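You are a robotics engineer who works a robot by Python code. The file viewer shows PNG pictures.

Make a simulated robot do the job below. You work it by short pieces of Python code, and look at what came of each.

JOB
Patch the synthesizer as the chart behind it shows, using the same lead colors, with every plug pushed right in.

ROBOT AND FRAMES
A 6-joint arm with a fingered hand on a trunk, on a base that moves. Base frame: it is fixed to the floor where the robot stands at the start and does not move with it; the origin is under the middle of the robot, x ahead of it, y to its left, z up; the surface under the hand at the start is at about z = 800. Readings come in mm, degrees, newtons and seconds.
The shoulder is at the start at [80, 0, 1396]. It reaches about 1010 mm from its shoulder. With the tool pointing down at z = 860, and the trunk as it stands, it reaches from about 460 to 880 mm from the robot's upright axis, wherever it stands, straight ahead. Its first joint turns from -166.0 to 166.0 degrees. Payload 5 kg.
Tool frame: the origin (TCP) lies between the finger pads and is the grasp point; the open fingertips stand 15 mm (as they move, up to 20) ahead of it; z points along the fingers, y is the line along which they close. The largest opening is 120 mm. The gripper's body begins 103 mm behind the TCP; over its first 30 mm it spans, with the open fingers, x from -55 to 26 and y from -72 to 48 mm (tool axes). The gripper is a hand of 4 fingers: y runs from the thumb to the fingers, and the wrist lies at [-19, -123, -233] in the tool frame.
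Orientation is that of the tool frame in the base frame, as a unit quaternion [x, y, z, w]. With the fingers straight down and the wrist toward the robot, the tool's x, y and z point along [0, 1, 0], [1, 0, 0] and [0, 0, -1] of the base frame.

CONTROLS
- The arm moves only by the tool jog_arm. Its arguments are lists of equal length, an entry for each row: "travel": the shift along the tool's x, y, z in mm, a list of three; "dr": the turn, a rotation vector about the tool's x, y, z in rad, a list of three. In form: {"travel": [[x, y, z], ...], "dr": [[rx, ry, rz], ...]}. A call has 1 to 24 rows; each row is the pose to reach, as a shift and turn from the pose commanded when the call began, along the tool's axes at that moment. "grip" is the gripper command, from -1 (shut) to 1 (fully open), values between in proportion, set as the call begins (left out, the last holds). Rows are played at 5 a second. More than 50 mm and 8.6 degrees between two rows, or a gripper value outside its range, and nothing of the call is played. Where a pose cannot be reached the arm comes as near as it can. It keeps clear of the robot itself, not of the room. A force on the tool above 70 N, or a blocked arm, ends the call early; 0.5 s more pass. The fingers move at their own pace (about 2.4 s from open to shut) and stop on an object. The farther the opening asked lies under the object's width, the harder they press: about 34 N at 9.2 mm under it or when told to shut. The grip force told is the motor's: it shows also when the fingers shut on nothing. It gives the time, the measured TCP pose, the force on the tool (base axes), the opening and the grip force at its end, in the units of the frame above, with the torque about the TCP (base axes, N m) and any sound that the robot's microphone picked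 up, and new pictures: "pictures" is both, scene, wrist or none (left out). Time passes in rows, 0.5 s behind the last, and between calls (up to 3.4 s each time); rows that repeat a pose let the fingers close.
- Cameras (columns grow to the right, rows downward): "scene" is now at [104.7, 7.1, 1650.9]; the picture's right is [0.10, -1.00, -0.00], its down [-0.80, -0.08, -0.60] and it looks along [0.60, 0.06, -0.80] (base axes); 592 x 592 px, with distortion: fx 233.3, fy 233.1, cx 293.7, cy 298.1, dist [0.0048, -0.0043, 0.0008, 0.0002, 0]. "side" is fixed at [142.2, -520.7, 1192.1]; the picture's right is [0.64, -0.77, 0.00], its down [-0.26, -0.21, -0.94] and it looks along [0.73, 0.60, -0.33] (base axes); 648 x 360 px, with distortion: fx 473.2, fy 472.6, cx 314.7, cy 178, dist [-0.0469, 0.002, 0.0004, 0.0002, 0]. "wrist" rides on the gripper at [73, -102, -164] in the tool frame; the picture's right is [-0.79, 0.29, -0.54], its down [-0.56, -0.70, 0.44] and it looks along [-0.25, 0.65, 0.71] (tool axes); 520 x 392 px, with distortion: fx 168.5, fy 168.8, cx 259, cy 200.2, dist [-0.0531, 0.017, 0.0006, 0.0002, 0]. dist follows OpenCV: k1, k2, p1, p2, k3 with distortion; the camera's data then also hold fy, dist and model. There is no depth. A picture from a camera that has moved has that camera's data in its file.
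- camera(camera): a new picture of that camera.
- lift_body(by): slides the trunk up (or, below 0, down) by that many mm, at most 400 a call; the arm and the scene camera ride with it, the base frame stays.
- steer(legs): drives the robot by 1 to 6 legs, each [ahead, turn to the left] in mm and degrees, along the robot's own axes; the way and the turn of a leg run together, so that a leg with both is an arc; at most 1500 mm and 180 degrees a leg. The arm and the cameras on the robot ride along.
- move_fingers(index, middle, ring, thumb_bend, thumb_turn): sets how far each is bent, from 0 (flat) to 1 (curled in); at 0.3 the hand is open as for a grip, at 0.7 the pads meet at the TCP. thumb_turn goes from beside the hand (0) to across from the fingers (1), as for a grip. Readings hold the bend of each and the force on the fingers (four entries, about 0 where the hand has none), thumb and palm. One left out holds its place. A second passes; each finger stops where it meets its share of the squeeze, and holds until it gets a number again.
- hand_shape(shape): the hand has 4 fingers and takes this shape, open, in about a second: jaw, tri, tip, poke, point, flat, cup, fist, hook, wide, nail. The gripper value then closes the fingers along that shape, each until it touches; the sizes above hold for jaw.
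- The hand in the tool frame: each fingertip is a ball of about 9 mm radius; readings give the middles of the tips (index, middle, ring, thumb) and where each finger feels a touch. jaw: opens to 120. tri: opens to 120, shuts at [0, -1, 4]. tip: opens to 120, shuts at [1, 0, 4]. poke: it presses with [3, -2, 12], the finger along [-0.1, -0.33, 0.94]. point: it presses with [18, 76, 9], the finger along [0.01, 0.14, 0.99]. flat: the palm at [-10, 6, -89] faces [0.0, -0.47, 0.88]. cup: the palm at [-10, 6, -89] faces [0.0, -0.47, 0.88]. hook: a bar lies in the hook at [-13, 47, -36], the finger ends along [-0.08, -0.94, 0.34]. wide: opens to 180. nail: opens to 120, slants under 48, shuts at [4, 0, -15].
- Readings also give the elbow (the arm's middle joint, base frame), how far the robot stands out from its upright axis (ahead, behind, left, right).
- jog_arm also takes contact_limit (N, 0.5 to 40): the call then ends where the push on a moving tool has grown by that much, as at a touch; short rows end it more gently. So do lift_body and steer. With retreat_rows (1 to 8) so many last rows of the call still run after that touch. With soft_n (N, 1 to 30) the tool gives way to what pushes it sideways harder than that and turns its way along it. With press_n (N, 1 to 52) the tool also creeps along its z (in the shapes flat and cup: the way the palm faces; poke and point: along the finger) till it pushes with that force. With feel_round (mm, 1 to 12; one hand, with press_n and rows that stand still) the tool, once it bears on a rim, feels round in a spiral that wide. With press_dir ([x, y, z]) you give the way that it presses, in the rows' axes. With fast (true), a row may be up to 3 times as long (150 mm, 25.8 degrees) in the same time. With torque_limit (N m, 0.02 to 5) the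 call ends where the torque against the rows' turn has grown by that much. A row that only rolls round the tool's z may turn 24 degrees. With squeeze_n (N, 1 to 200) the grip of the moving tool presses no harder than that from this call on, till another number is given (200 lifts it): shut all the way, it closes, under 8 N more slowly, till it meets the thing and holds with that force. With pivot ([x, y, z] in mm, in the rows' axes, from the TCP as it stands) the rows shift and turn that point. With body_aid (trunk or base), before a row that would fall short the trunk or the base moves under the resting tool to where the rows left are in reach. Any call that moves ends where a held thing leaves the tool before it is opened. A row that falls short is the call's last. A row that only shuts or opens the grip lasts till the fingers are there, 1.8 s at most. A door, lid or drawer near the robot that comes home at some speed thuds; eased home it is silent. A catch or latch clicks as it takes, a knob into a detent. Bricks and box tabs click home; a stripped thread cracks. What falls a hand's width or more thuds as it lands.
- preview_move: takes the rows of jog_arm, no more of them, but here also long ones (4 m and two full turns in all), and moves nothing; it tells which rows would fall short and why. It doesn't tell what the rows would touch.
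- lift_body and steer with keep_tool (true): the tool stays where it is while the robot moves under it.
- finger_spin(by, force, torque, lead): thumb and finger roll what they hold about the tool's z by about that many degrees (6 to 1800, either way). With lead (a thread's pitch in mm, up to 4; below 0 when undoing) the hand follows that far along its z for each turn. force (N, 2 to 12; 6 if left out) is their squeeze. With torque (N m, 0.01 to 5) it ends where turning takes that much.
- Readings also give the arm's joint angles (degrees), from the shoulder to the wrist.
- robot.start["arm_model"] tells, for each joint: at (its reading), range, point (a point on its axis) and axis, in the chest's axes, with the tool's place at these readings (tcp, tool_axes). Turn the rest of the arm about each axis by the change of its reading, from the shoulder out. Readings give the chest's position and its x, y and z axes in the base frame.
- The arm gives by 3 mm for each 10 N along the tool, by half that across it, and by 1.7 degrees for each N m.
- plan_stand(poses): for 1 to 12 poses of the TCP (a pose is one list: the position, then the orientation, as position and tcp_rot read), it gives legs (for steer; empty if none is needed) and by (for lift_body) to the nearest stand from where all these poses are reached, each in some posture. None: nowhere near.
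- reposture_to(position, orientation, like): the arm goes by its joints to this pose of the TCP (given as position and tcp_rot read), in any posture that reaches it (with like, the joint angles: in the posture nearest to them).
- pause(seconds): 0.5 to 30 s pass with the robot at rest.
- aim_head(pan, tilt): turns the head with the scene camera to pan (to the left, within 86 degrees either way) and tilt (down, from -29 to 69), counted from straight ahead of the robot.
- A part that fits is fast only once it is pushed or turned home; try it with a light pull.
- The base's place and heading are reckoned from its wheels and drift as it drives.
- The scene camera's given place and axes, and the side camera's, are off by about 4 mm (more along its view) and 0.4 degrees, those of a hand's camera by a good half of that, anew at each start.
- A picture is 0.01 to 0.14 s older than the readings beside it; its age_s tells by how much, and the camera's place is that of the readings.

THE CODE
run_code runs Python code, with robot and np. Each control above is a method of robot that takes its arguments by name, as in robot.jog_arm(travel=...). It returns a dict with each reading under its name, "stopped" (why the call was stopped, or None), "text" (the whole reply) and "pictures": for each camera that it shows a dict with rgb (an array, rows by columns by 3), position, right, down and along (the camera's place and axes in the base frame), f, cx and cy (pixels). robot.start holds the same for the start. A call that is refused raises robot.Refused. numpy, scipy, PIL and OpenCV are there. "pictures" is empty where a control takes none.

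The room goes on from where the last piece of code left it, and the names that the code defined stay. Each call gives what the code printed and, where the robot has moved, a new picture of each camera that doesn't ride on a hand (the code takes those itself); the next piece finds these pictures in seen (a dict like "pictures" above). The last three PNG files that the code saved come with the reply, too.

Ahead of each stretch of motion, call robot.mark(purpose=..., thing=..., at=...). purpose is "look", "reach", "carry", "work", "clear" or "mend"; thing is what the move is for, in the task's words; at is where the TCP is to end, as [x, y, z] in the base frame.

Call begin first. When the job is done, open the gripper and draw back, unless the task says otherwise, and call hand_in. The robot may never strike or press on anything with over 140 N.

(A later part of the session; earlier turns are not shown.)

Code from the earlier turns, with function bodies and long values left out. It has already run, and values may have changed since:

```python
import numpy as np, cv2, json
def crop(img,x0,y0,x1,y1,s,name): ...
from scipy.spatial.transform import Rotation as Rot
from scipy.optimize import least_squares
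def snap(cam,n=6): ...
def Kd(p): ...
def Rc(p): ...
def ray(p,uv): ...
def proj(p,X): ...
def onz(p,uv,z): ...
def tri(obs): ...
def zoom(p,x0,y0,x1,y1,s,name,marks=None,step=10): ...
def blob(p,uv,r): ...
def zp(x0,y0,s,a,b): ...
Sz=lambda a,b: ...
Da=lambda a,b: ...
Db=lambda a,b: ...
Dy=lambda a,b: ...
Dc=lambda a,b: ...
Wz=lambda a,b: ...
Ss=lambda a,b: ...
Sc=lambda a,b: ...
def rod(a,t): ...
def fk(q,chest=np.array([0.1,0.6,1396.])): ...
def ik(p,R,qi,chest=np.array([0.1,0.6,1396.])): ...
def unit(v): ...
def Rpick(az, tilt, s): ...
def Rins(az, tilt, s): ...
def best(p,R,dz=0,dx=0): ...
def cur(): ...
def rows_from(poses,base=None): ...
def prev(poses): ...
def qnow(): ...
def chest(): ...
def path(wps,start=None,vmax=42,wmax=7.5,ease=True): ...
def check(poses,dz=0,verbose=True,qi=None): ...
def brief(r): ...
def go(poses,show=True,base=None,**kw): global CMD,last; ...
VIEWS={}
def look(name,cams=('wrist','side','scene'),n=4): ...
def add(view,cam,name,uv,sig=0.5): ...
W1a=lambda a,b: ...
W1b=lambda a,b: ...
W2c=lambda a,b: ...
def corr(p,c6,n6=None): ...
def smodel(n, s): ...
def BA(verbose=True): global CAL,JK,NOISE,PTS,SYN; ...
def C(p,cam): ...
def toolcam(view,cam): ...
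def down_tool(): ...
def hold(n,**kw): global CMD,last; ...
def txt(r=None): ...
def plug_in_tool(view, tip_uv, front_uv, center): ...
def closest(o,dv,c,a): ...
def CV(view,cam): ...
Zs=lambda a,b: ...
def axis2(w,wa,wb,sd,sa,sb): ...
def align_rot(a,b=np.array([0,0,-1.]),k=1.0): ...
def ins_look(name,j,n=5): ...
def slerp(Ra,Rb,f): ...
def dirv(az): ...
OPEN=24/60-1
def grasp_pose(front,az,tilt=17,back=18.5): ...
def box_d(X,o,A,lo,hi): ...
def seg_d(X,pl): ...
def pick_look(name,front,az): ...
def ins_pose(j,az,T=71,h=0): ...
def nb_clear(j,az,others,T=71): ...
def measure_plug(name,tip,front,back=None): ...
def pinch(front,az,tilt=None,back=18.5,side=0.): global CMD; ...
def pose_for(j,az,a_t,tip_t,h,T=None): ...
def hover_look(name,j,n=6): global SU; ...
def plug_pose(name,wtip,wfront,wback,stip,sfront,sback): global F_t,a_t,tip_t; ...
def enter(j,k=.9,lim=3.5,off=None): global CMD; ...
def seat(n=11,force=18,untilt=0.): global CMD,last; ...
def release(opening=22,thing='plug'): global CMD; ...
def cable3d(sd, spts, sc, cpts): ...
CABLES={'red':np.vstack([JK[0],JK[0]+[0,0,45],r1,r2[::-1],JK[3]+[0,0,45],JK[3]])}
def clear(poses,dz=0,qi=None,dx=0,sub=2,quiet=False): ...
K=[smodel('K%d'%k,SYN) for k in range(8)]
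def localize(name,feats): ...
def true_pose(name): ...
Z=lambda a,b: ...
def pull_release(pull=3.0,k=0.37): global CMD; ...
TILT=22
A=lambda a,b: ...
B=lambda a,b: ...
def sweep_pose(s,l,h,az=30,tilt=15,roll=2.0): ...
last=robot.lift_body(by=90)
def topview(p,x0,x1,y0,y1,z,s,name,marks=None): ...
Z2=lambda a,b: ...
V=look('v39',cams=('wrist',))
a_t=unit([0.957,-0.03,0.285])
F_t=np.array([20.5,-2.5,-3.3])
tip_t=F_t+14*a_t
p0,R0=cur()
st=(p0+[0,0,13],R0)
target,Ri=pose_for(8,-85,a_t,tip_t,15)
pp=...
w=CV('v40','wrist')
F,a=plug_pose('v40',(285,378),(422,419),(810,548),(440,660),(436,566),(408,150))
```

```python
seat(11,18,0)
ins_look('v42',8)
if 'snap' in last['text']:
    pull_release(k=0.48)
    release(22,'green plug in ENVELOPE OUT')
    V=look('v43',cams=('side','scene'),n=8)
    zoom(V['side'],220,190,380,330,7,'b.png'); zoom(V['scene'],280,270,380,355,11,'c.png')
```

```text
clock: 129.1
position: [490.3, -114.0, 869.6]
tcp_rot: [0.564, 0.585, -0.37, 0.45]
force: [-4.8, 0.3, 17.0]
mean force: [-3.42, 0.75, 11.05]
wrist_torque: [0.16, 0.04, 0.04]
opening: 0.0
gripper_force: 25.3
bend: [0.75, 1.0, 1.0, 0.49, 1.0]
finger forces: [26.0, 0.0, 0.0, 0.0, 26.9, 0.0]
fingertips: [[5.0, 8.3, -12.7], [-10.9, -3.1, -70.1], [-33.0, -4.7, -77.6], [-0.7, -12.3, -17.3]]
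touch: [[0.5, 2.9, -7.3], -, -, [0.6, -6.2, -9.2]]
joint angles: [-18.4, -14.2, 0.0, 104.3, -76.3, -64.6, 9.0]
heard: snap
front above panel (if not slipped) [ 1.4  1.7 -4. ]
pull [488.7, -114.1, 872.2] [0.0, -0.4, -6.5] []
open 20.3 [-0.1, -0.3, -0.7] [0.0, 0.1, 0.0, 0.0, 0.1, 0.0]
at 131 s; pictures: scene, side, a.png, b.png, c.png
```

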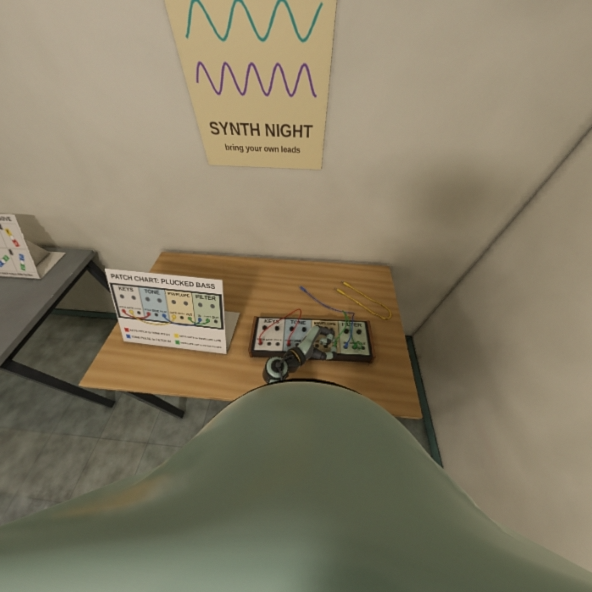

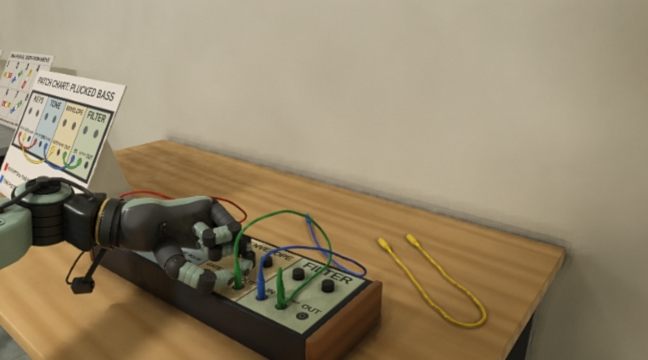

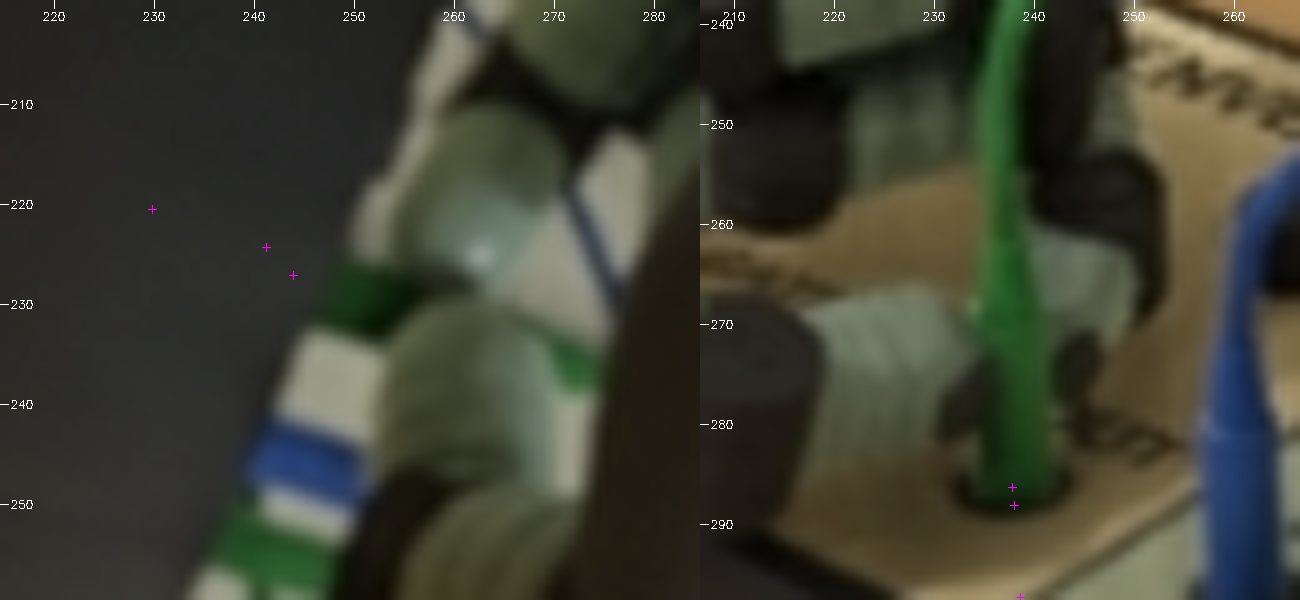

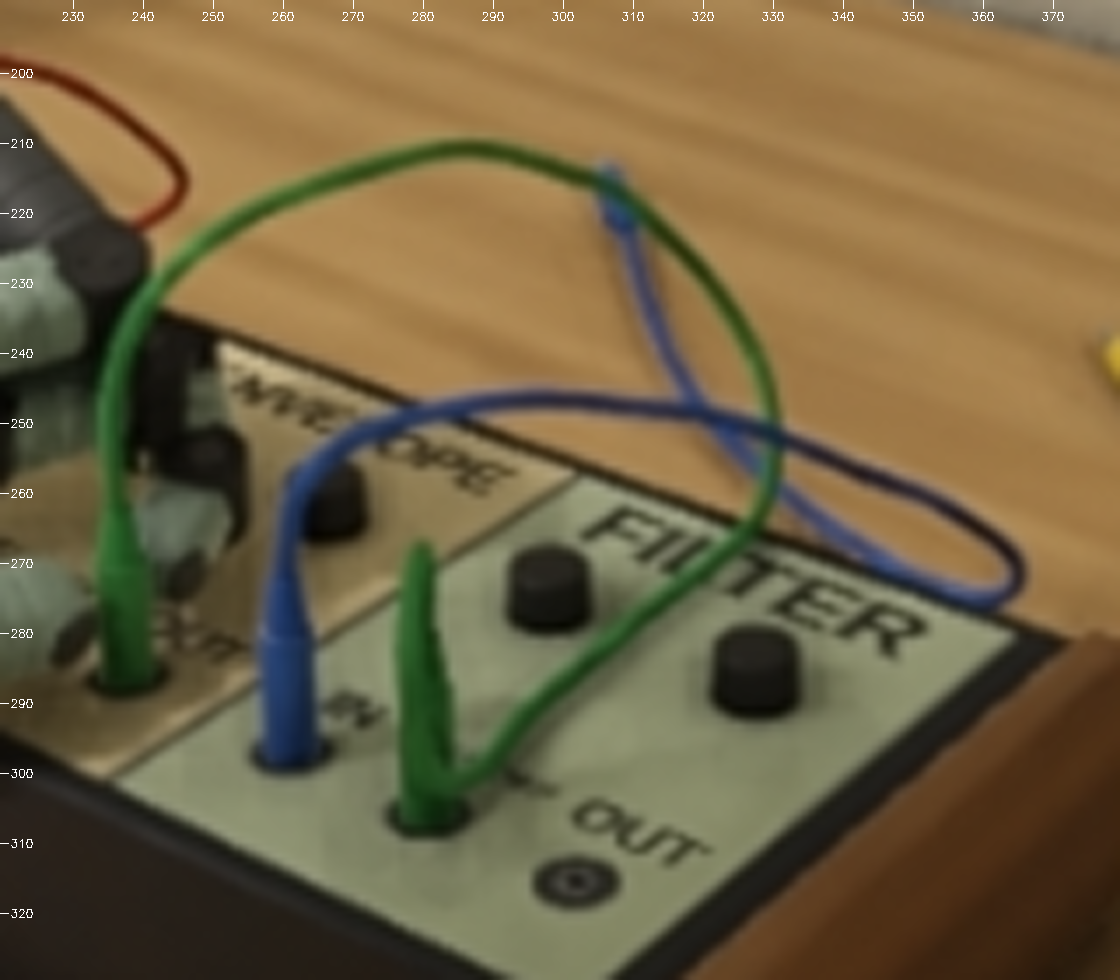

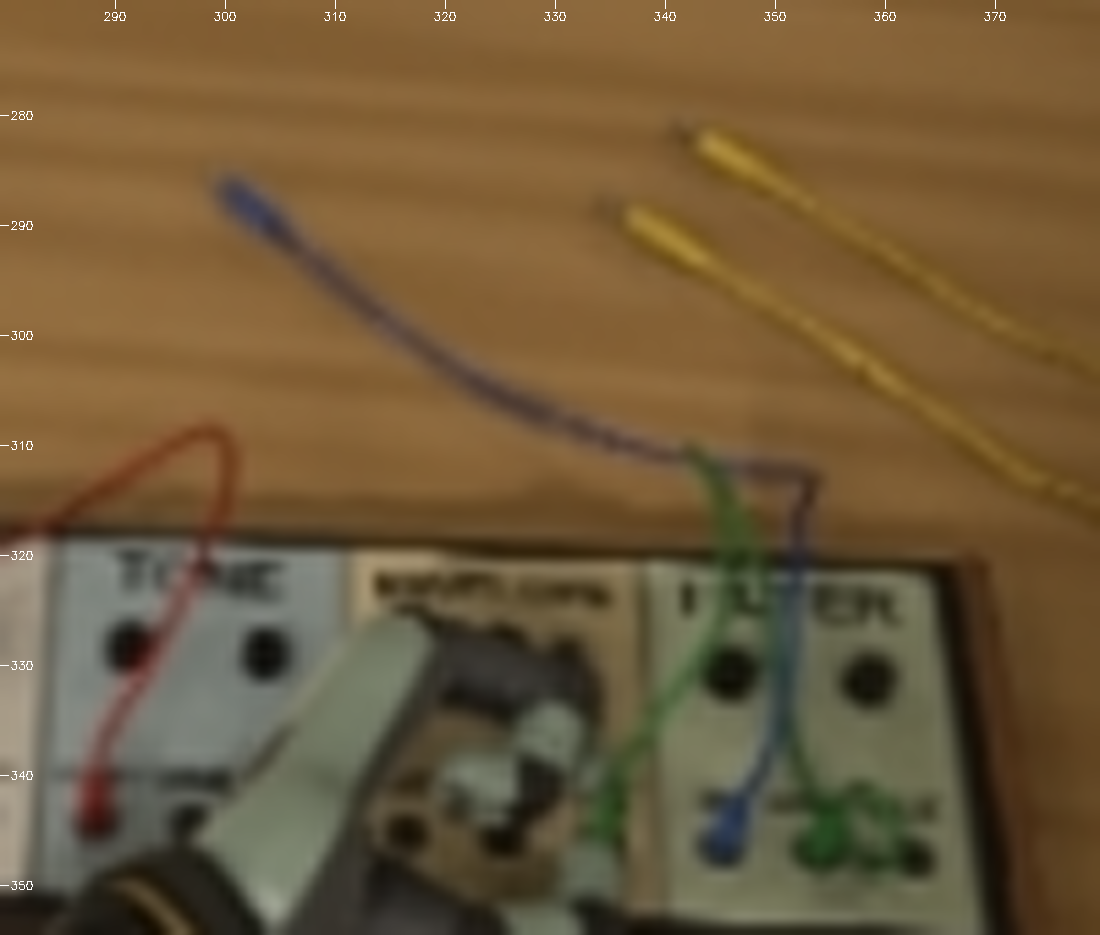

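```python
sd=CV('v43','side'); sc=CV('v43','scene')
A=lambda a,b:zp(220,190,7,a,b); B=lambda a,b:zp(280,270,11,a,b)
g1=cable3d(sd,[A(*x) for x in [(112,400),(150,300),(230,225),(340,178),(470,148),(600,185),(690,255)]],sc,[B(*x) for x in [(605,810),(625,770),(680,695),(720,630),(730,560),(715,490),(692,450)]])
g2=cable3d(sd,[A(*x) for x in [(750,345),(775,440),(750,525),(650,615),(540,705),(480,775)]],sc,[B(*x) for x in [(692,450),(740,510),(770,600),(785,700),(805,780),(850,850)]])
b1=cable3d(sd,[A(*x) for x in [(300,490),(370,425),(540,397),(740,420),(920,495),(1015,570)]],sc,[B(*x) for x in [(725,830),(755,780),(780,720),(792,600),(800,520),(812,475)]])
print(g1.round(0),g2.round(0),b1.round(0))
bpts=onz(sc,[B(222,185),B(285,238),B(345,295),B(440,365),B(560,425),B(700,460)],804.5); print(bpts.round(0), onz(sd,[A(607,172),A(622,235),A(645,300)],804.5).round(0))
```

```text
[[ 488. -108.  912.]
 [ 493. -114.  932.]
 [ 505. -122.  945.]
 [ 524. -131.  950.]
 [ 555. -134.  946.]
 [ 594. -132.  924.]
 [ 620. -133.  900.]] [[ 633. -139.  876.]
 [ 622. -154.  864.]
 [ 603. -163.  856.]
 [ 565. -168.  855.]
 [ 527. -174.  857.]
 [ 502. -183.  859.]] [[ 493. -150.  907.]
 [ 506. -155.  916.]
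 [ 543. -161.  908.]
 [ 590. -170.  887.]
 [ 634. -182.  856.]
 [ 658. -190.  830.]]
[[ 801.   46.  804.]
 [ 775.   17.  804.]
 [ 748.  -10.  804.]
 [ 716.  -50.  804.]
 [ 691.  -98.  804.]
 [ 680. -153.  804.]] [[803.  46. 804.]
 [773.  15. 804.]
 [747. -15. 804.]]
at 131 s; pictures: none, as the robot has not moved
```

```python
CABLES['green']=np.vstack([JK[8],JK[8]+[0,0,45],g1,g2,JK[10]+[-5,-30,25],JK[10]+[-3,-25,55],JK[10]+[0,0,55],JK[10]])
CABLES['blue']=np.vstack([JK[9],JK[9]+[0,0,45],b1,[675,-180,805]])
bf=np.array([802,46.]); g,Rg=grasp_pose(bf,46,TILT)
p0,R0=cur(); bk=-unit(R0[:,2]*[1,1,0])
ppr=path([(p0+bk*16+[-1,0,14],R0),(p0+bk*24+[0,0,85],slerp(R0,Rg,.08)),(np.array([600,-55,990.]),slerp(R0,Rg,.45)),(np.array([745,10,920.]),slerp(R0,Rg,.9)),(g+[-2,-2,60],Rg),(g+[0,0,23],Rg)],vmax=42,wmax=8)
res,e,qs=clear(ppr); print(len(ppr),prev(ppr).split('\n')[0]); qpick=qs[-1]
def front_carry(p0,az0,tilt0,target,Ri,azi,keys):
    # keys: (position, share of the yaw, share of the pitch)
    az1=azi+180; t1=-np.degrees(np.arccos(-Ri[2,2]))
    R0=Rpick(az0,tilt0,1); st=(p0+[0,0,13],R0)
    w=[(np.array(p,float),Rpick(az0+(az1-az0)*fy,tilt0+(t1-tilt0)*fp,1)) for p,fy,fp in keys]
    return [(p0+[0,0,5],R0),st]+path(w+[(target+[0,0,45],Ri),(target,Ri)],start=st,vmax=38,wmax=8.2)
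a_t=unit([0.955,-0.02,0.295]); F_t=np.array([20.5,-2.7,-3.3]); tip_t=F_t+14*a_t
target,Ri=pose_for(5,18,a_t,tip_t,20)
for keys in ([(g+[-8,-6,70],.05,0),((715,5,950),.35,.12),((630,0,990),.65,.35),((555,0,1000),.88,.65),((505,2,990),1,.9)],
             [(g+[-8,-6,70],.05,0),((715,5,950),.3,.25),((630,0,990),.6,.5),((555,0,1000),.88,.75),((505,2,990),1,.92)]):
    pc=front_carry(g,46,TILT,target,Ri,18,keys); print(len(pc)); res,e,qs=clear(pc,qi=qpick); print(qs[::4].round(0))
```

```text
ik err 0.0 q min [-22. -14.  67. -76. -89.  -2.] q max [ -4.  26. 124. -17. -54.  61.] end [ -5.  26.  67. -18. -54.  61.]
{'chart': (145.6, 'camb', 9), 'strut': (198.9, 'camb', 6), 'synth': (20.1, 'ttip', 0), 'knobs': (20.1, 'iPIP', 0), 'table': (22.6, 'itip', 16), 'wall': (160.3, 'iPIP', 16), 'red': (12.7, 'palm', 0), 'green': (11.3, 'itip', 0), 'blue': (50.5, 'itip', 0)}
17 every row is in reach
28
ik err 0.0 q min [  -5.  -11.   64.  -19. -102. -163.] q max [ 37.  26. 126.  78. -51.  63.] end [  37.  -11.  108.   78.  -95. -163.]
{'chart': (200.0, 'camb', 3), 'strut': (221.2, 'camb', 0), 'synth': (43.3, 'itip', 27), 'knobs': (60.5, 'tIP', 27), 'table': (4.6, 'itip', 0), 'wall': (160.3, 'iPIP', 0), 'red': (26.8, 'iDIP', 27), 'green': (39.7, 'tMCP', 27), 'blue': (76.6, 'tMCP', 27)}
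[[  -5.   26.   64.  -19.  -51.   63.]
 [  -4.   25.   70.  -16.  -55.   57.]
 [   0.   24.   82.   -3.  -64.   35.]
 [   4.   24.   88.    8.  -72.   14.]
 [   7.   25.   92.   16.  -81.   -4.]
 [   9.   25.   96.   21.  -88.  -19.]
 [  10.   23.  102.   25.  -94.  -34.]
 [  10.   22.  107.   28. -100.  -49.]
 [  12.   18.  114.   33. -102.  -63.]
 [  15.   12.  120.   39. -101.  -79.]
 [  19.    7.  125.   47. -101.  -96.]
 [  25.    1.  126.   59.  -99. -115.]
 [  33.   -4.  123.   71. -100. -136.]
 [  37.  -11.  111.   78.  -95. -160.]]
28
ik err 0.0 q min [  -5.  -11.   64.  -19.  -99. -163.] q max [ 37.  26. 127.  78. -51.  63.] end [  37.  -11.  108.   78.  -95. -163.]
{'chart': (192.6, 'camb', 7), 'strut': (221.2, 'camb', 0), 'synth': (43.3, 'itip', 27), 'knobs': (60.5, 'tIP', 27), 'table': (4.6, 'itip', 0), 'wall': (160.3, 'iPIP', 0), 'red': (26.8, 'iDIP', 27), 'green': (39.7, 'tMCP', 27), 'blue': (76.6, 'tMCP', 27)}
[[  -5.   26.   64.  -19.  -51.   63.]
 [  -4.   25.   70.  -16.  -55.   57.]
 [  -1.   24.   82.   -7.  -65.   38.]
 [   0.   24.   89.   -3.  -74.   19.]
 [   1.   24.   95.   -0.  -82.    2.]
 [   2.   22.  103.    3.  -85.  -14.]
 [   3.   18.  110.    7.  -87.  -30.]
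 [   4.   15.  116.   12.  -89.  -46.]
 [   7.   10.  122.   20.  -89.  -63.]
 [  12.    5.  126.   32.  -88.  -80.]
 [  18.    2.  127.   45.  -90.  -99.]
 [  25.   -2.  127.   59.  -93. -118.]
 [  33.   -5.  122.   72.  -99. -139.]
 [  37.  -11.  111.   78.  -95. -160.]]
at 131 s; pictures: scene, side
```

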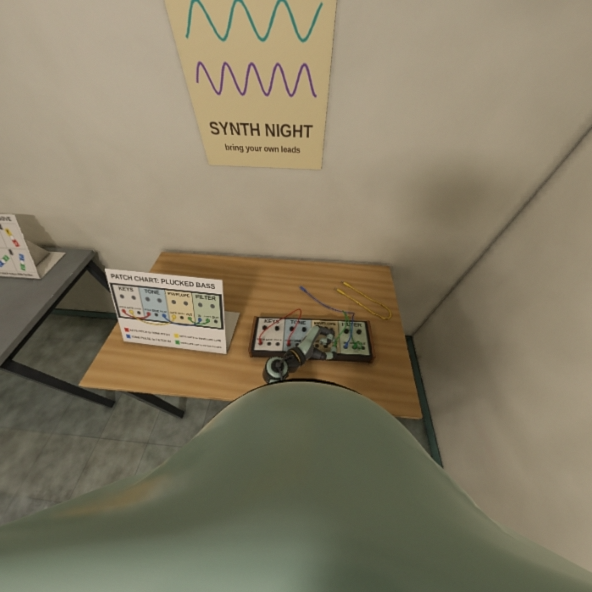

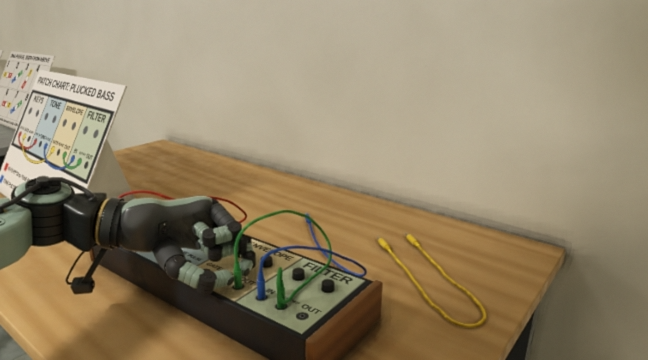

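```python
ppr=path([(p0+bk*13+[-3,0,14],R0),(p0+bk*22+[-3,0,85],slerp(R0,Rg,.08)),(np.array([600,-55,990.]),slerp(R0,Rg,.45)),(np.array([745,10,920.]),slerp(R0,Rg,.9)),(g+[-2,-2,60],Rg),(g+[0,0,23],Rg)],vmax=42,wmax=8)
res,e,qs=clear(ppr); assert 'every row' in prev(ppr)
robot.mark(purpose='reach',thing='second blue plug',at=g.round().tolist())
CMD=None; go(ppr,show=False,grip=OPEN); CMD=None; txt()
pick_look('v44',bf,46)
```

```text
ik err 0.0 q min [-22. -15.  67. -75. -89.  -2.] q max [ -4.  26. 124. -17. -54.  61.] end [ -5.  26.  67. -18. -54.  61.]
{'chart': (145.4, 'camb', 9), 'strut': (199.4, 'camb', 6), 'synth': (21.9, 'ttip', 0), 'knobs': (22.9, 'iPIP', 0), 'table': (22.6, 'itip', 16), 'wall': (160.3, 'iPIP', 16), 'red': (15.9, 'palm', 0), 'green': (8.5, 'itip', 0), 'blue': (48.0, 'itip', 0)}
clock: 135.0
position: [792.6, 33.5, 818.4]
tcp_rot: [0.903, 0.385, 0.174, -0.075]
force: [0.3, -0.5, 1.4]
wrist_torque: [-0.04, 0.03, 0.02]
opening: 24.4
gripper_force: 0.0
bend: [0.72, 0.93, 0.95, 0.48, 1.0]
finger forces: [0.0, 0.0, 0.0, 0.1, 0.0, 0.0]
fingertips: [[4.1, 21.2, -15.8], [-11.6, -4.5, -56.7], [-32.3, -8.0, -65.1], [2.7, -23.1, -15.1]]
joint angles: [-4.4, 25.5, 0.0, 67.8, -17.8, -54.6, 60.8]
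at 135 s; pictures: scene, side, a.png
```

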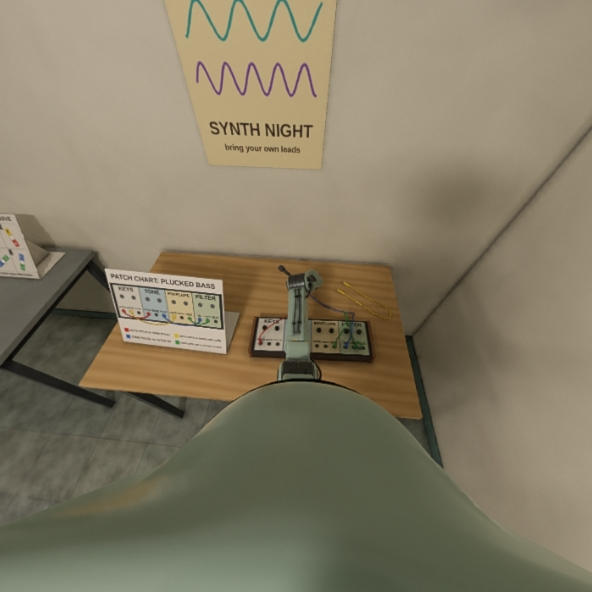

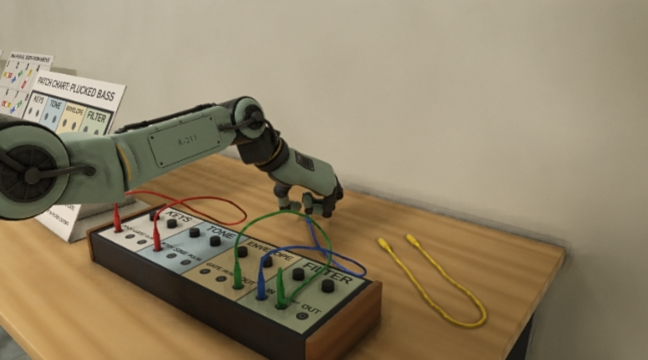

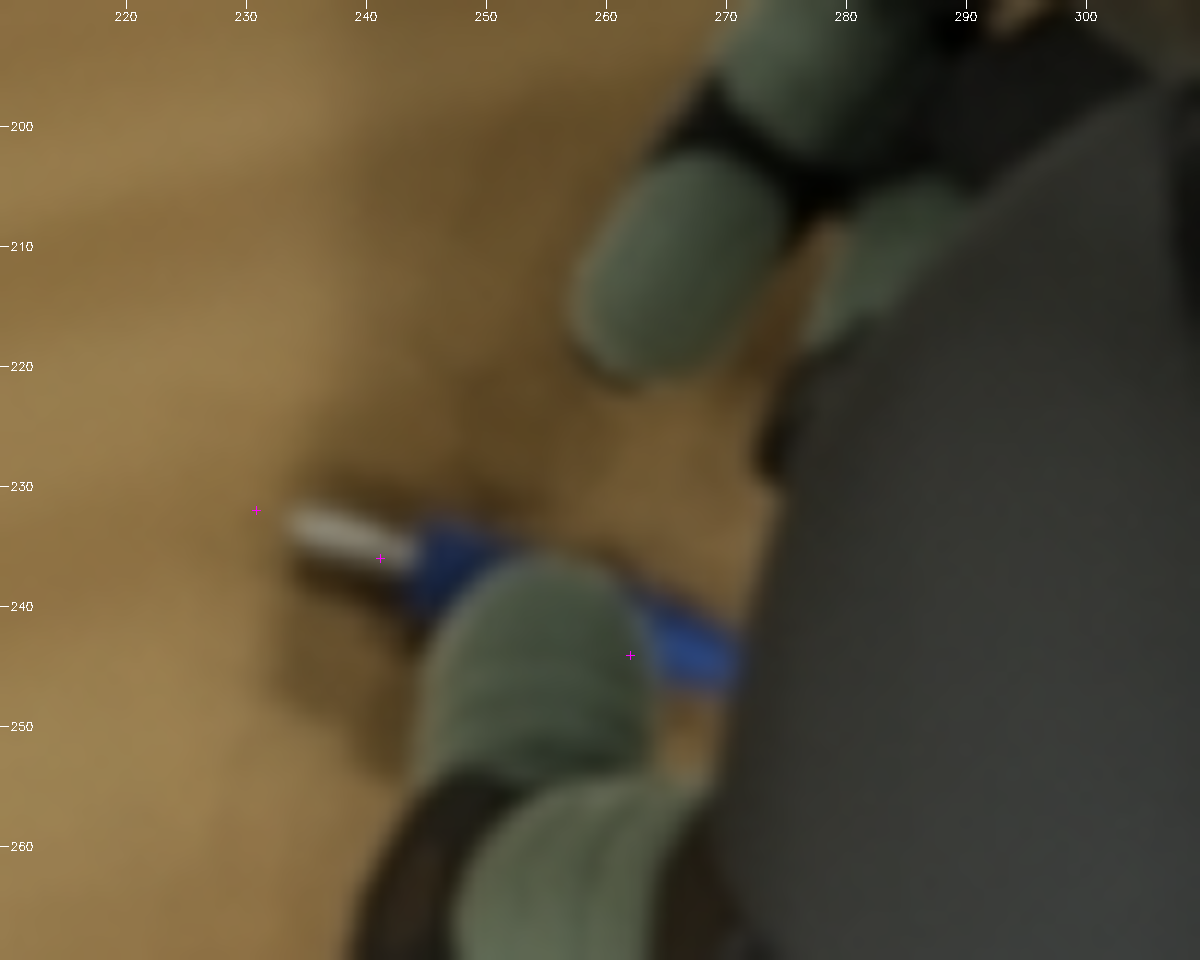

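```python
f,az=measure_plug('v44',(292,520),(416,560),(730,662))
pinch(f,az)
V=look('v45',cams=('wrist',)); zoom(V['wrist'],210,190,310,270,9,'a.png')
p0,R0=cur()
target,Ri=pose_for(5,18,a_t,tip_t,20)
keys=[(p0+[-8,-6,70],.05,0),((715,0,950),.3,.25),((630,-5,990),.6,.5),((555,-3,998),.88,.75),((505,2,985),1,.92)]
pc=front_carry(p0,az,TILT,target,Ri,18,keys); print(len(pc)); clear(pc)
print(prev(pc[:24]).split('\n')[0]); print(prev(pc[1::2]+[pc[-1],(target-[0,0,34],Ri)]).split('\n')[0])
```

```text
[[809.3  53.  804.7]
 [800.4  42.5 804.7]
 [777.8  16.1 804.7]] az 49.6
down [789.5, 29.6, 794.3] [-1.1, 1.3, 4.6] [0.0, 0.0, 0.0, 0.0, 3.0, 0.1] [None, None, None, [-1.6, -20.4, -7.0]]
clock: 138.7
position: [789.2, 29.8, 793.9]
tcp_rot: [0.891, 0.411, 0.175, -0.079]
force: [-0.2, 0.3, 3.8]
mean force: [-0.09, 0.42, 2.75]
wrist_torque: [0.0, 0.06, 0.01]
opening: 3.1
gripper_force: 5.4
bend: [0.75, 0.96, 0.98, 0.48, 1.0]
finger forces: [4.6, 0.0, 0.0, 0.0, 6.9, 0.0]
fingertips: [[6.1, 7.2, -14.4], [-11.6, -3.9, -61.0], [-33.1, -8.5, -71.2], [2.6, -15.6, -17.2]]
touch: [[4.5, 1.7, -12.0], -, -, [0.6, -8.4, -10.8]]
joint angles: [-3.0, 25.2, 0.0, 64.1, -15.3, -49.1, 56.8]
27
ik err 0.0 q min [  -3.  -11.   65.  -15.  -98. -163.] q max [ 37.  25. 126.  78. -50.  56.] end [  37.  -11.  107.   77.  -95. -163.]
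{'chart': (200.0, 'camb', 6), 'strut': (225.1, 'camb', 0), 'synth': (43.3, 'itip', 26), 'knobs': (60.5, 'tIP', 26), 'table': (5.1, 'itip', 0), 'wall': (160.6, 'iPIP', 1), 'red': (26.8, 'iDIP', 26), 'green': (39.7, 'tMCP', 26), 'blue': (76.6, 'tMCP', 26)}
every row is in reach
every row is in reach
at 139 s; pictures: scene, side, a.png
```

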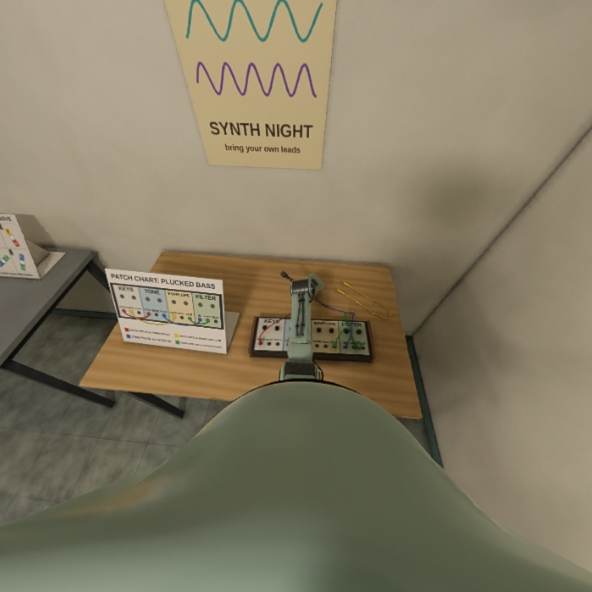

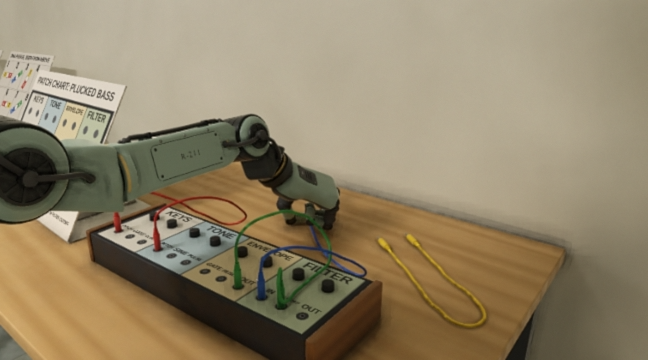

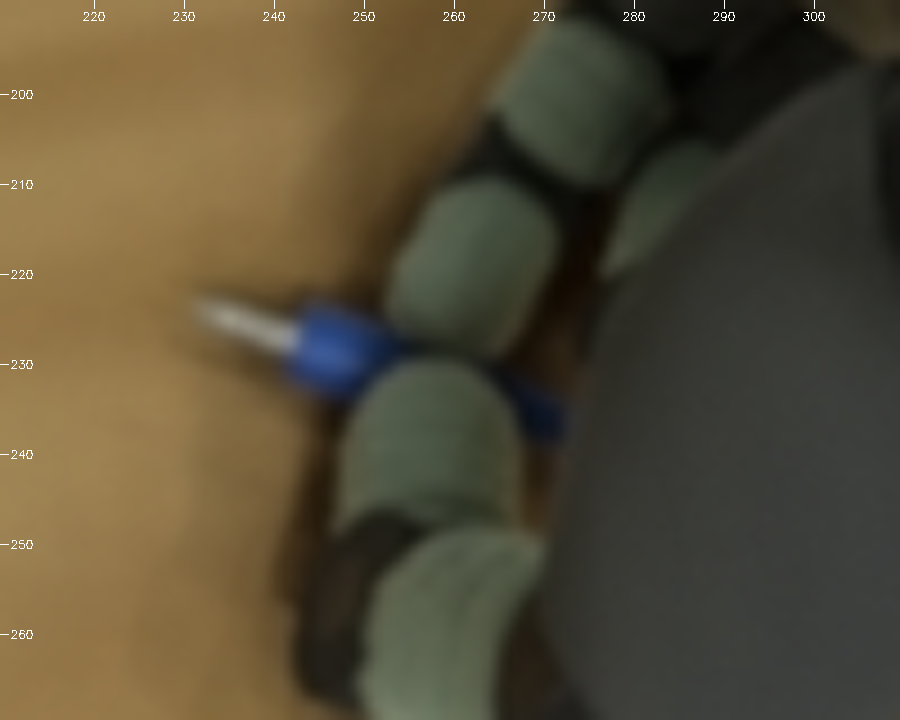

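```python
robot.mark(purpose='carry',thing='second blue plug to TONE PULSE',at=target.round().tolist())
CMD=None; go(pc[:24],show=False); txt(); CMD=None
V=look('v46',n=6); w=CV('v46','wrist'); sd=CV('v46','side'); p,R=cur()
zoom(w,80,110,330,392,4,'a.png',marks=proj(w,np.vstack([K,JK,p+R@tip_t,p+R@F_t])),step=20)
u=proj(sd,p+R@F_t)[0]; zoom(sd,u[0]-60,u[1]-50,u[0]+60,u[1]+70,8,'b.png',marks=proj(sd,[JK[5],p+R@tip_t,p+R@F_t]))
zoom(V['scene'],260,290,380,380,9,'c.png')
```

```text
clock: 144.0
position: [509.9, -0.3, 986.7]
tcp_rot: [-0.12, 0.839, 0.075, 0.525]
force: [-0.9, 0.0, -0.8]
wrist_torque: [0.01, 0.02, -0.03]
opening: 1.4
gripper_force: 5.8
bend: [0.76, 1.0, 1.0, 0.48, 1.0]
finger forces: [9.5, 0.0, 0.0, 0.0, 9.3, 0.0]
fingertips: [[6.0, 6.8, -15.1], [-10.3, -3.1, -70.1], [-33.6, -4.6, -77.6], [3.8, -14.0, -16.9]]
touch: [[4.7, 1.6, -11.0], -, -, [3.7, -6.2, -9.7]]
joint angles: [32.7, -5.2, 0.0, 122.1, 71.1, -98.2, -138.0]
at 145 s; pictures: scene, side, a.png, b.png, c.png
```

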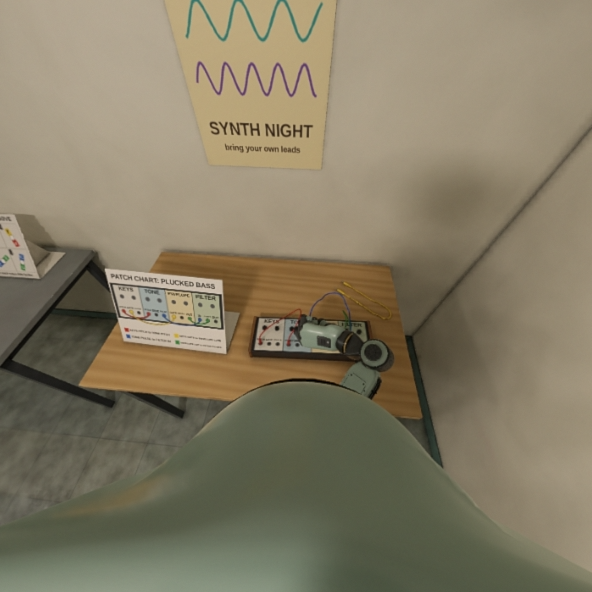

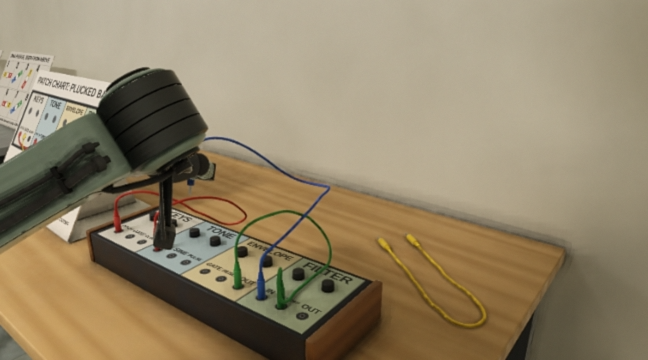

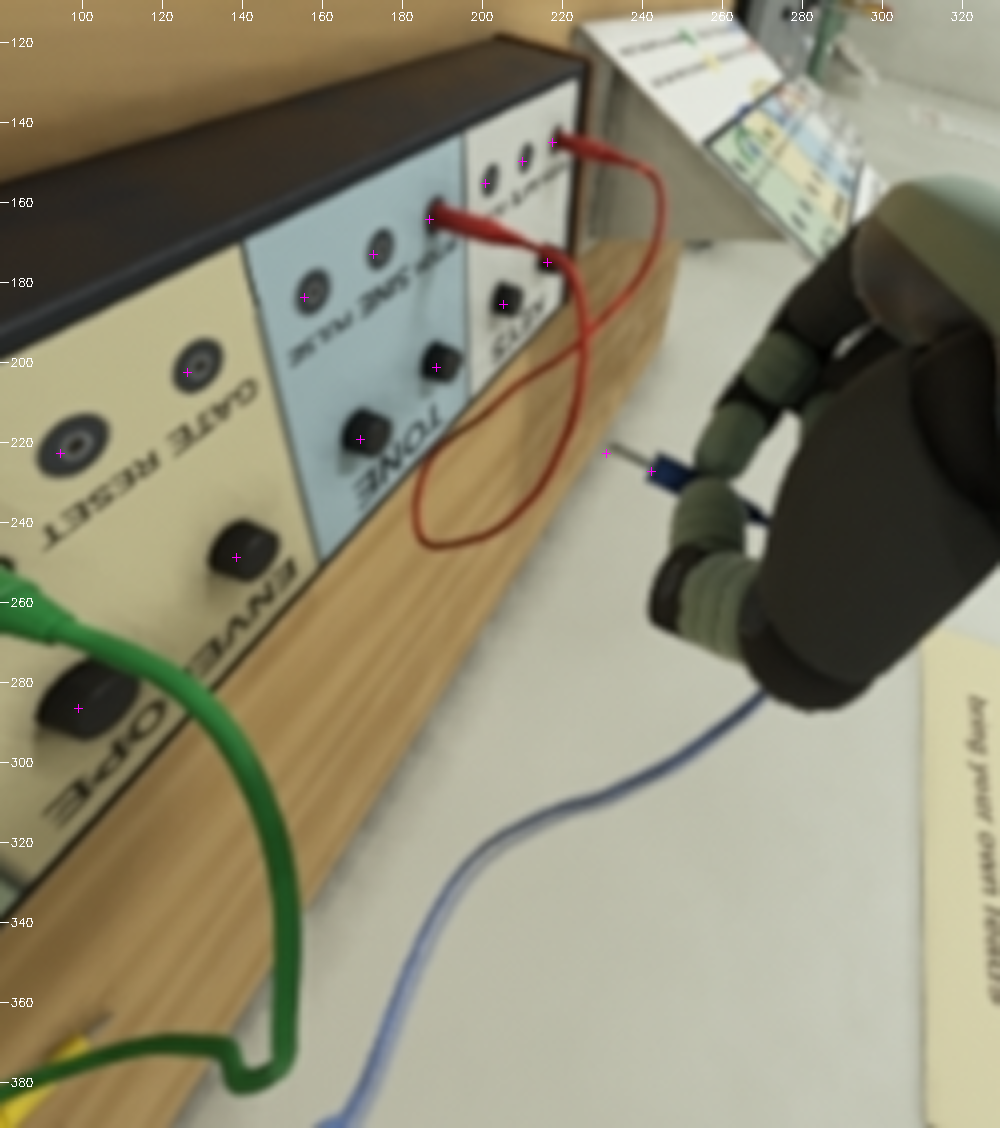

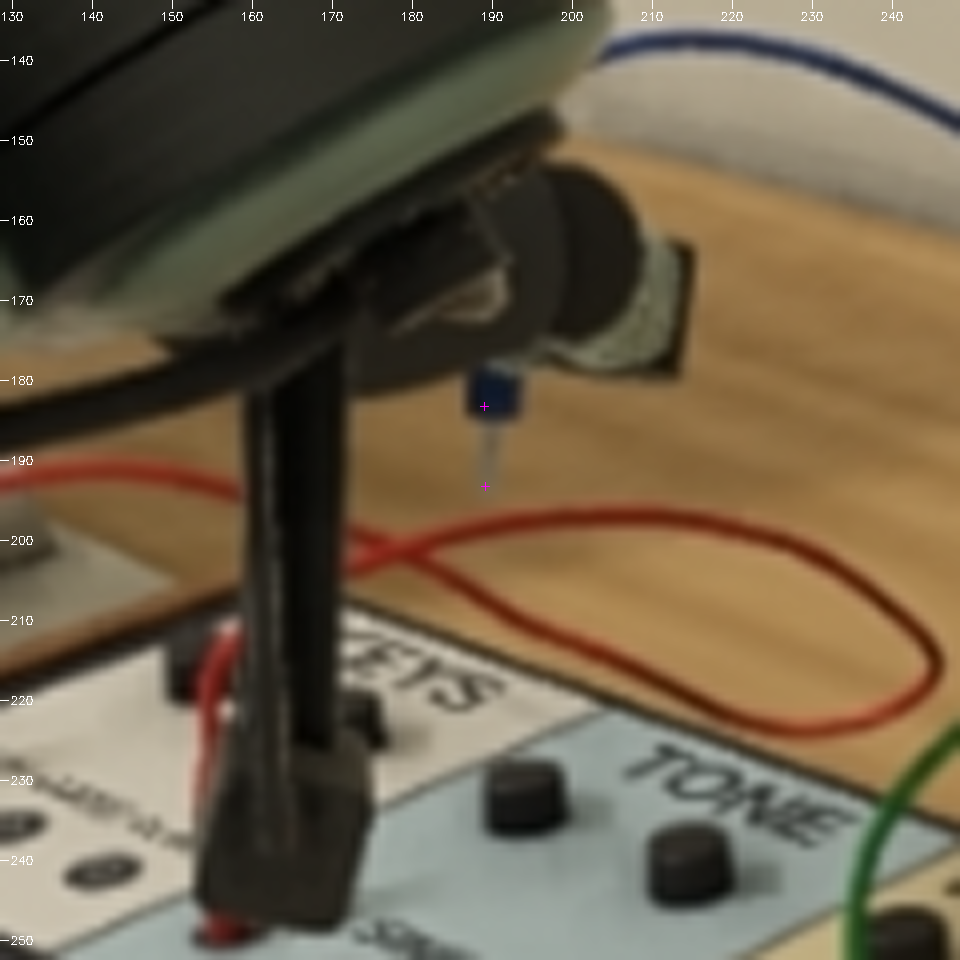

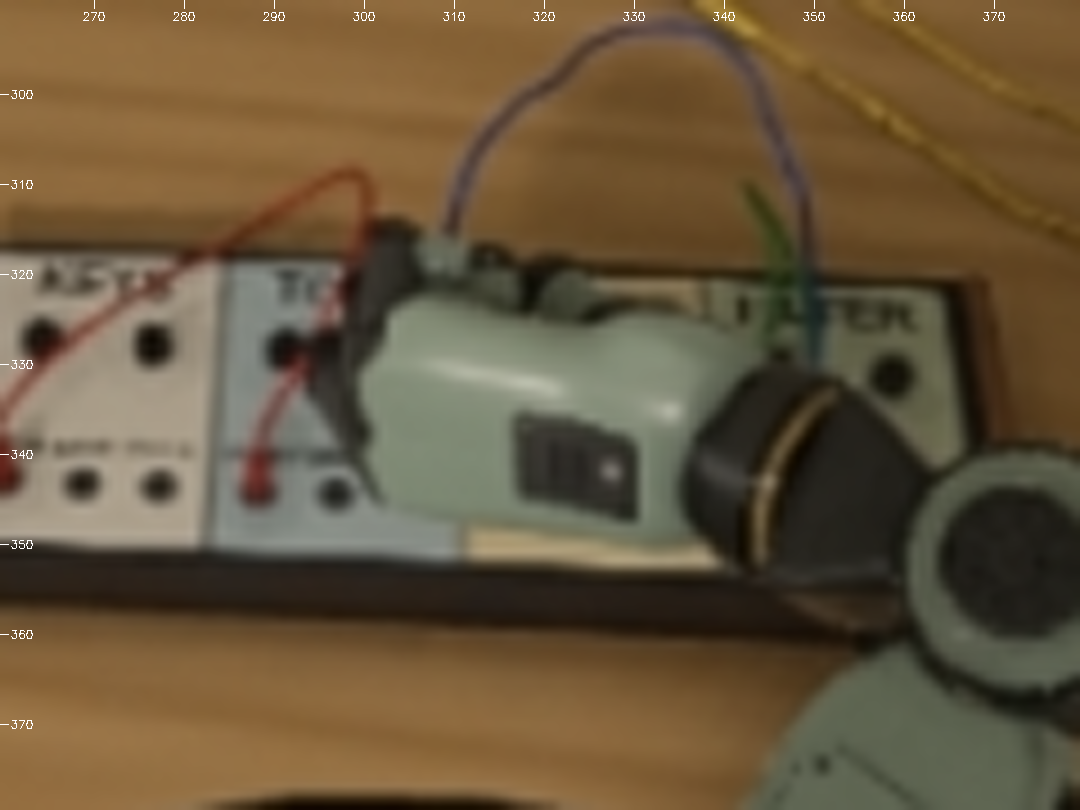

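```python
Z=lambda a,b:zp(80,110,4,a,b)
localize('v46',[('J7',Z(77,444)),('J6',Z(198,365)),('J5',Z(313,291)),('J4',Z(380,248)),('J2',Z(490,180)),('J1',Z(526,157)),('K4',Z(244,550)),('K3',Z(366,432)),('K2',Z(440,361)),('K1',Z(505,300))])
for nm in ('v10','v19','v25','v32','v40'):
    r=VIEWS[nm]['r']; print(nm,np.mean([r['touch'][0],r['touch'][3]],0).round(1))
zoom(VIEWS['v46']['wrist'],210,195,290,255,13,'a.png')
def inhand(name,wtip,wfront,wback,yc=-2.6,ay=-0.04):
    # plug in the true tool frame from the wrist picture, its depth from the pinch's middle
    tw=toolcam(name,'wrist'); Zz=lambda a:zp(210,195,13,*a); v=ray(tw,[Zz(wtip),Zz(wfront),Zz(wback)]); o=tw['position']
    n=unit(np.cross(v[0],v[2])); 
    s=least_squares(lambda x:[n@unit([1,x[0],x[1]]),unit([1,x[0],x[1]])[1]-ay],[0,.3]).x; a=unit([1,s[0],s[1]])
    F=o+v[1]*((yc+18*a[1])-o[1])/v[1][1]
    return F,a
for nm,args in dict(v19=((300,352),(432,422),(800,578)),v25=((297,352),(435,420),(800,575)),v32=((295,370),(420,418),(805,570)),v40=((285,378),(422,419),(810,548))).items():
    print(nm,[x.round(2) for x in inhand(nm,*args)])
```

```text
hand offset [ 0.01 -2.9  -0.73  0.03 -0.13 -0.11] res px [-0.4 -0.   0.1 -0.1 -0.1  0.2 -0.   0.2 -0.  -0.1 -0.2  0.1  0.2 -0.3
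  0.1  0.1  0.1  0.2  0.4 -0.2]
v10 [  3.8  -2.8 -10.6]
v19 [ 2.3 -2.8 -8.8]
v25 [  4.   -2.7 -10.4]
v32 [ 3.6 -2.2 -8.6]
v40 [  3.   -2.2 -10.4]
v19 [array([19.34, -3.32, -4.88]), array([ 0.98, -0.04,  0.2 ])]
v25 [array([20.35, -3.32, -6.92]), array([ 0.98, -0.04,  0.21])]
v32 [array([23.24, -3.32, -5.27]), array([ 0.96, -0.04,  0.29])]
v40 [array([21.7 , -3.32, -6.62]), array([ 0.91, -0.04,  0.4 ])]
at 145 s; pictures: a.png
```

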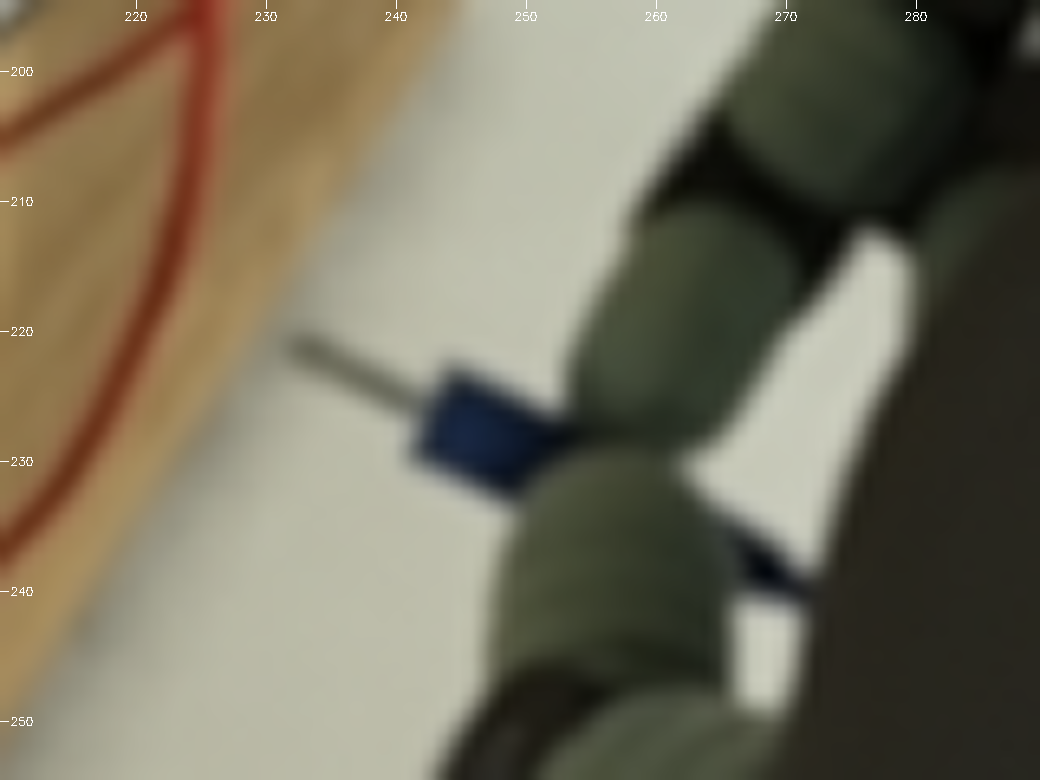

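```python
L=[toolcam(n,'wrist') for n in VIEWS if 'wrist' in VIEWS[n]]
Pc=np.array([t['position'] for t in L]); print(np.median(Pc,0),Pc.std(0))
TW=dict(L[0]); TW['position']=np.median(Pc,0); M=Rot.from_matrix([Rc(t) for t in L]).mean().as_matrix(); TW['right'],TW['down'],TW['along']=M.T
def hand_true(name):
    w=CV(name,'wrist'); R=Rc(w)@Rc(TW).T; return w['position']-R@TW['position'],R
Zz=lambda a:zp(210,195,13,*a)
def inhand(wtip,wfront,wback,yc=-2.0,ay=-0.04):
    v=ray(TW,[Zz(wtip),Zz(wfront),Zz(wback)]); o=TW['position']; n=unit(np.cross(v[0],v[2]))
    s=least_squares(lambda x:[n@unit([1,x[0],x[1]]),unit([1,x[0],x[1]])[1]-ay],[0,.3]).x; a=unit([1,s[0],s[1]])
    return o+v[1]*((yc+18*a[1])-o[1])/v[1][1],a
hist=dict(v10=([477.9,61.8,878.4],[-0.097,.073,-.993]),v19=([472.5,167,878.7],[-.044,.091,-.995]),v25=([492.6,-181,879.1],[.009,.037,-.999]),v32=([491.5,-147.1,875.4],[-.034,.016,-.999]),v40=([489.5,-107.1,876.7],[-.051,-.055,-.997]))
for nm,(F,a) in hist.items():
    p,R=hand_true(nm); Ft=R.T@(np.array(F)-p); at=R.T@np.array(a); print(nm,Ft.round(1),at.round(3),'centre',(Ft-18*at).round(1),'true-read',(p-VIEWS[nm]['r']['position']).round(1))
print(inhand((292,346),(428,412),(810,590)), (hand_true('v46')[0]-VIEWS['v46']['r']['position']).round(1))
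```

```text
[  71.5354443  -102.13975325 -165.88416551] [0.88338836 0.83863791 0.88803549]
v10 [20.5 -3.5 -3.7] [ 0.975 -0.082  0.206] centre [ 3.  -2.1 -7.4] true-read [-0.1  0.8  0.1]
v19 [20.5 -3.2 -2.9] [ 0.98  -0.044  0.192] centre [ 2.8 -2.4 -6.4] true-read [-0.7  0.7  0.6]
v25 [19.2 -1.9 -2.5] [ 0.966 -0.014  0.257] centre [ 1.8 -1.7 -7.1] true-read [ 0.7 -0.1 -2.7]
v32 [20.3 -2.1 -1.7] [ 0.96  -0.053  0.273] centre [ 3.  -1.1 -6.6] true-read [ 0.6  1.5 -2.5]
v40 [20.2 -2.2 -1.9] [ 0.94  -0.087  0.33 ] centre [ 3.3 -0.7 -7.9] true-read [ 1.4  1.4 -1.5]
(array([20.61769177, -2.72      , -4.36265982]), array([ 0.98468038, -0.04      ,  0.16971904])) [-0.4 -2.9 -0.9]
at 145 s; pictures: none, as the robot has not moved
```

```python
def set_from_true(name,Ft,at):
    # express the plug against the pose as read, so that relative moves land it right
    global a_t,F_t,tip_t
    pt,Rt=hand_true(name); r=VIEWS[name]['r']; p=np.array(r['position']); R=Rot.from_quat(r['tcp_rot']).as_matrix()
    F=pt+Rt@Ft; a=Rt@at; a_t=R.T@a; F_t=R.T@(F-p); tip_t=F_t+14*a_t; return F,a
Ft,at=inhand((292,346),(428,412),(810,590),yc=-1.6,ay=0.0); print(Ft,at)
set_from_true('v46',Ft,at)
target,Ri=pose_for(5,18,a_t,tip_t,14)
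pp=path([(target+[2,0,42],Ri),(target,Ri)],vmax=28,wmax=6)
res,e,qs=clear(pp+[(target-[0,0,29],Ri)]); assert 'every row' in prev(pp+[(target-[0,0,29],Ri)])
CMD=None; go(pp,show=False); txt(); CMD=None
hover_look('v47',5)
w=CV('v47','wrist'); zoom(w,150,150,330,392,5,'c.png',marks=proj(w,np.vstack([K,JK])),step=20)
```

```text
[20.0440846  -1.6        -2.54306079] [ 9.71652584e-01 -3.35783458e-24  2.36413315e-01]
ik err 3.5 q min [  34.  -12.  101.   73.  -97. -172.] q max [  37.   -7.  120.   80.  -93. -143.] end [  37.  -11.  101.   79.  -93. -172.]
{'chart': (254.8, 'iPIP', 5), 'strut': (286.0, 'iPIP', 1), 'synth': (8.3, 'iDIP', 5), 'knobs': (45.9, 'tIP', 5), 'table': (18.7, 'camb', 5), 'wall': (479.4, 'tIP', 0), 'red': (26.5, 'iDIP', 3), 'green': (40.3, 'tMCP', 5), 'blue': (75.3, 'tMCP', 5)}
clock: 146.0
position: [488.3, 6.5, 899.8]
tcp_rot: [-0.123, 0.778, 0.098, 0.608]
force: [0.3, -0.4, -0.8]
wrist_torque: [-0.04, 0.01, 0.01]
opening: 0.4
gripper_force: 5.7
bend: [0.75, 1.0, 1.0, 0.48, 1.0]
finger forces: [4.8, 0.0, 0.1, 0.0, 4.5, 0.1]
fingertips: [[5.7, 7.1, -13.9], [-11.7, -3.1, -69.6], [-32.5, -5.6, -76.6], [3.8, -14.0, -16.9]]
touch: [[3.8, 0.8, -10.1], -, -, [3.1, -6.5, -9.6]]
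joint angles: [37.2, -12.0, 0.0, 106.0, 79.3, -93.7, -168.0]
at 146 s; pictures: scene, side, a.png, b.png, c.png
```

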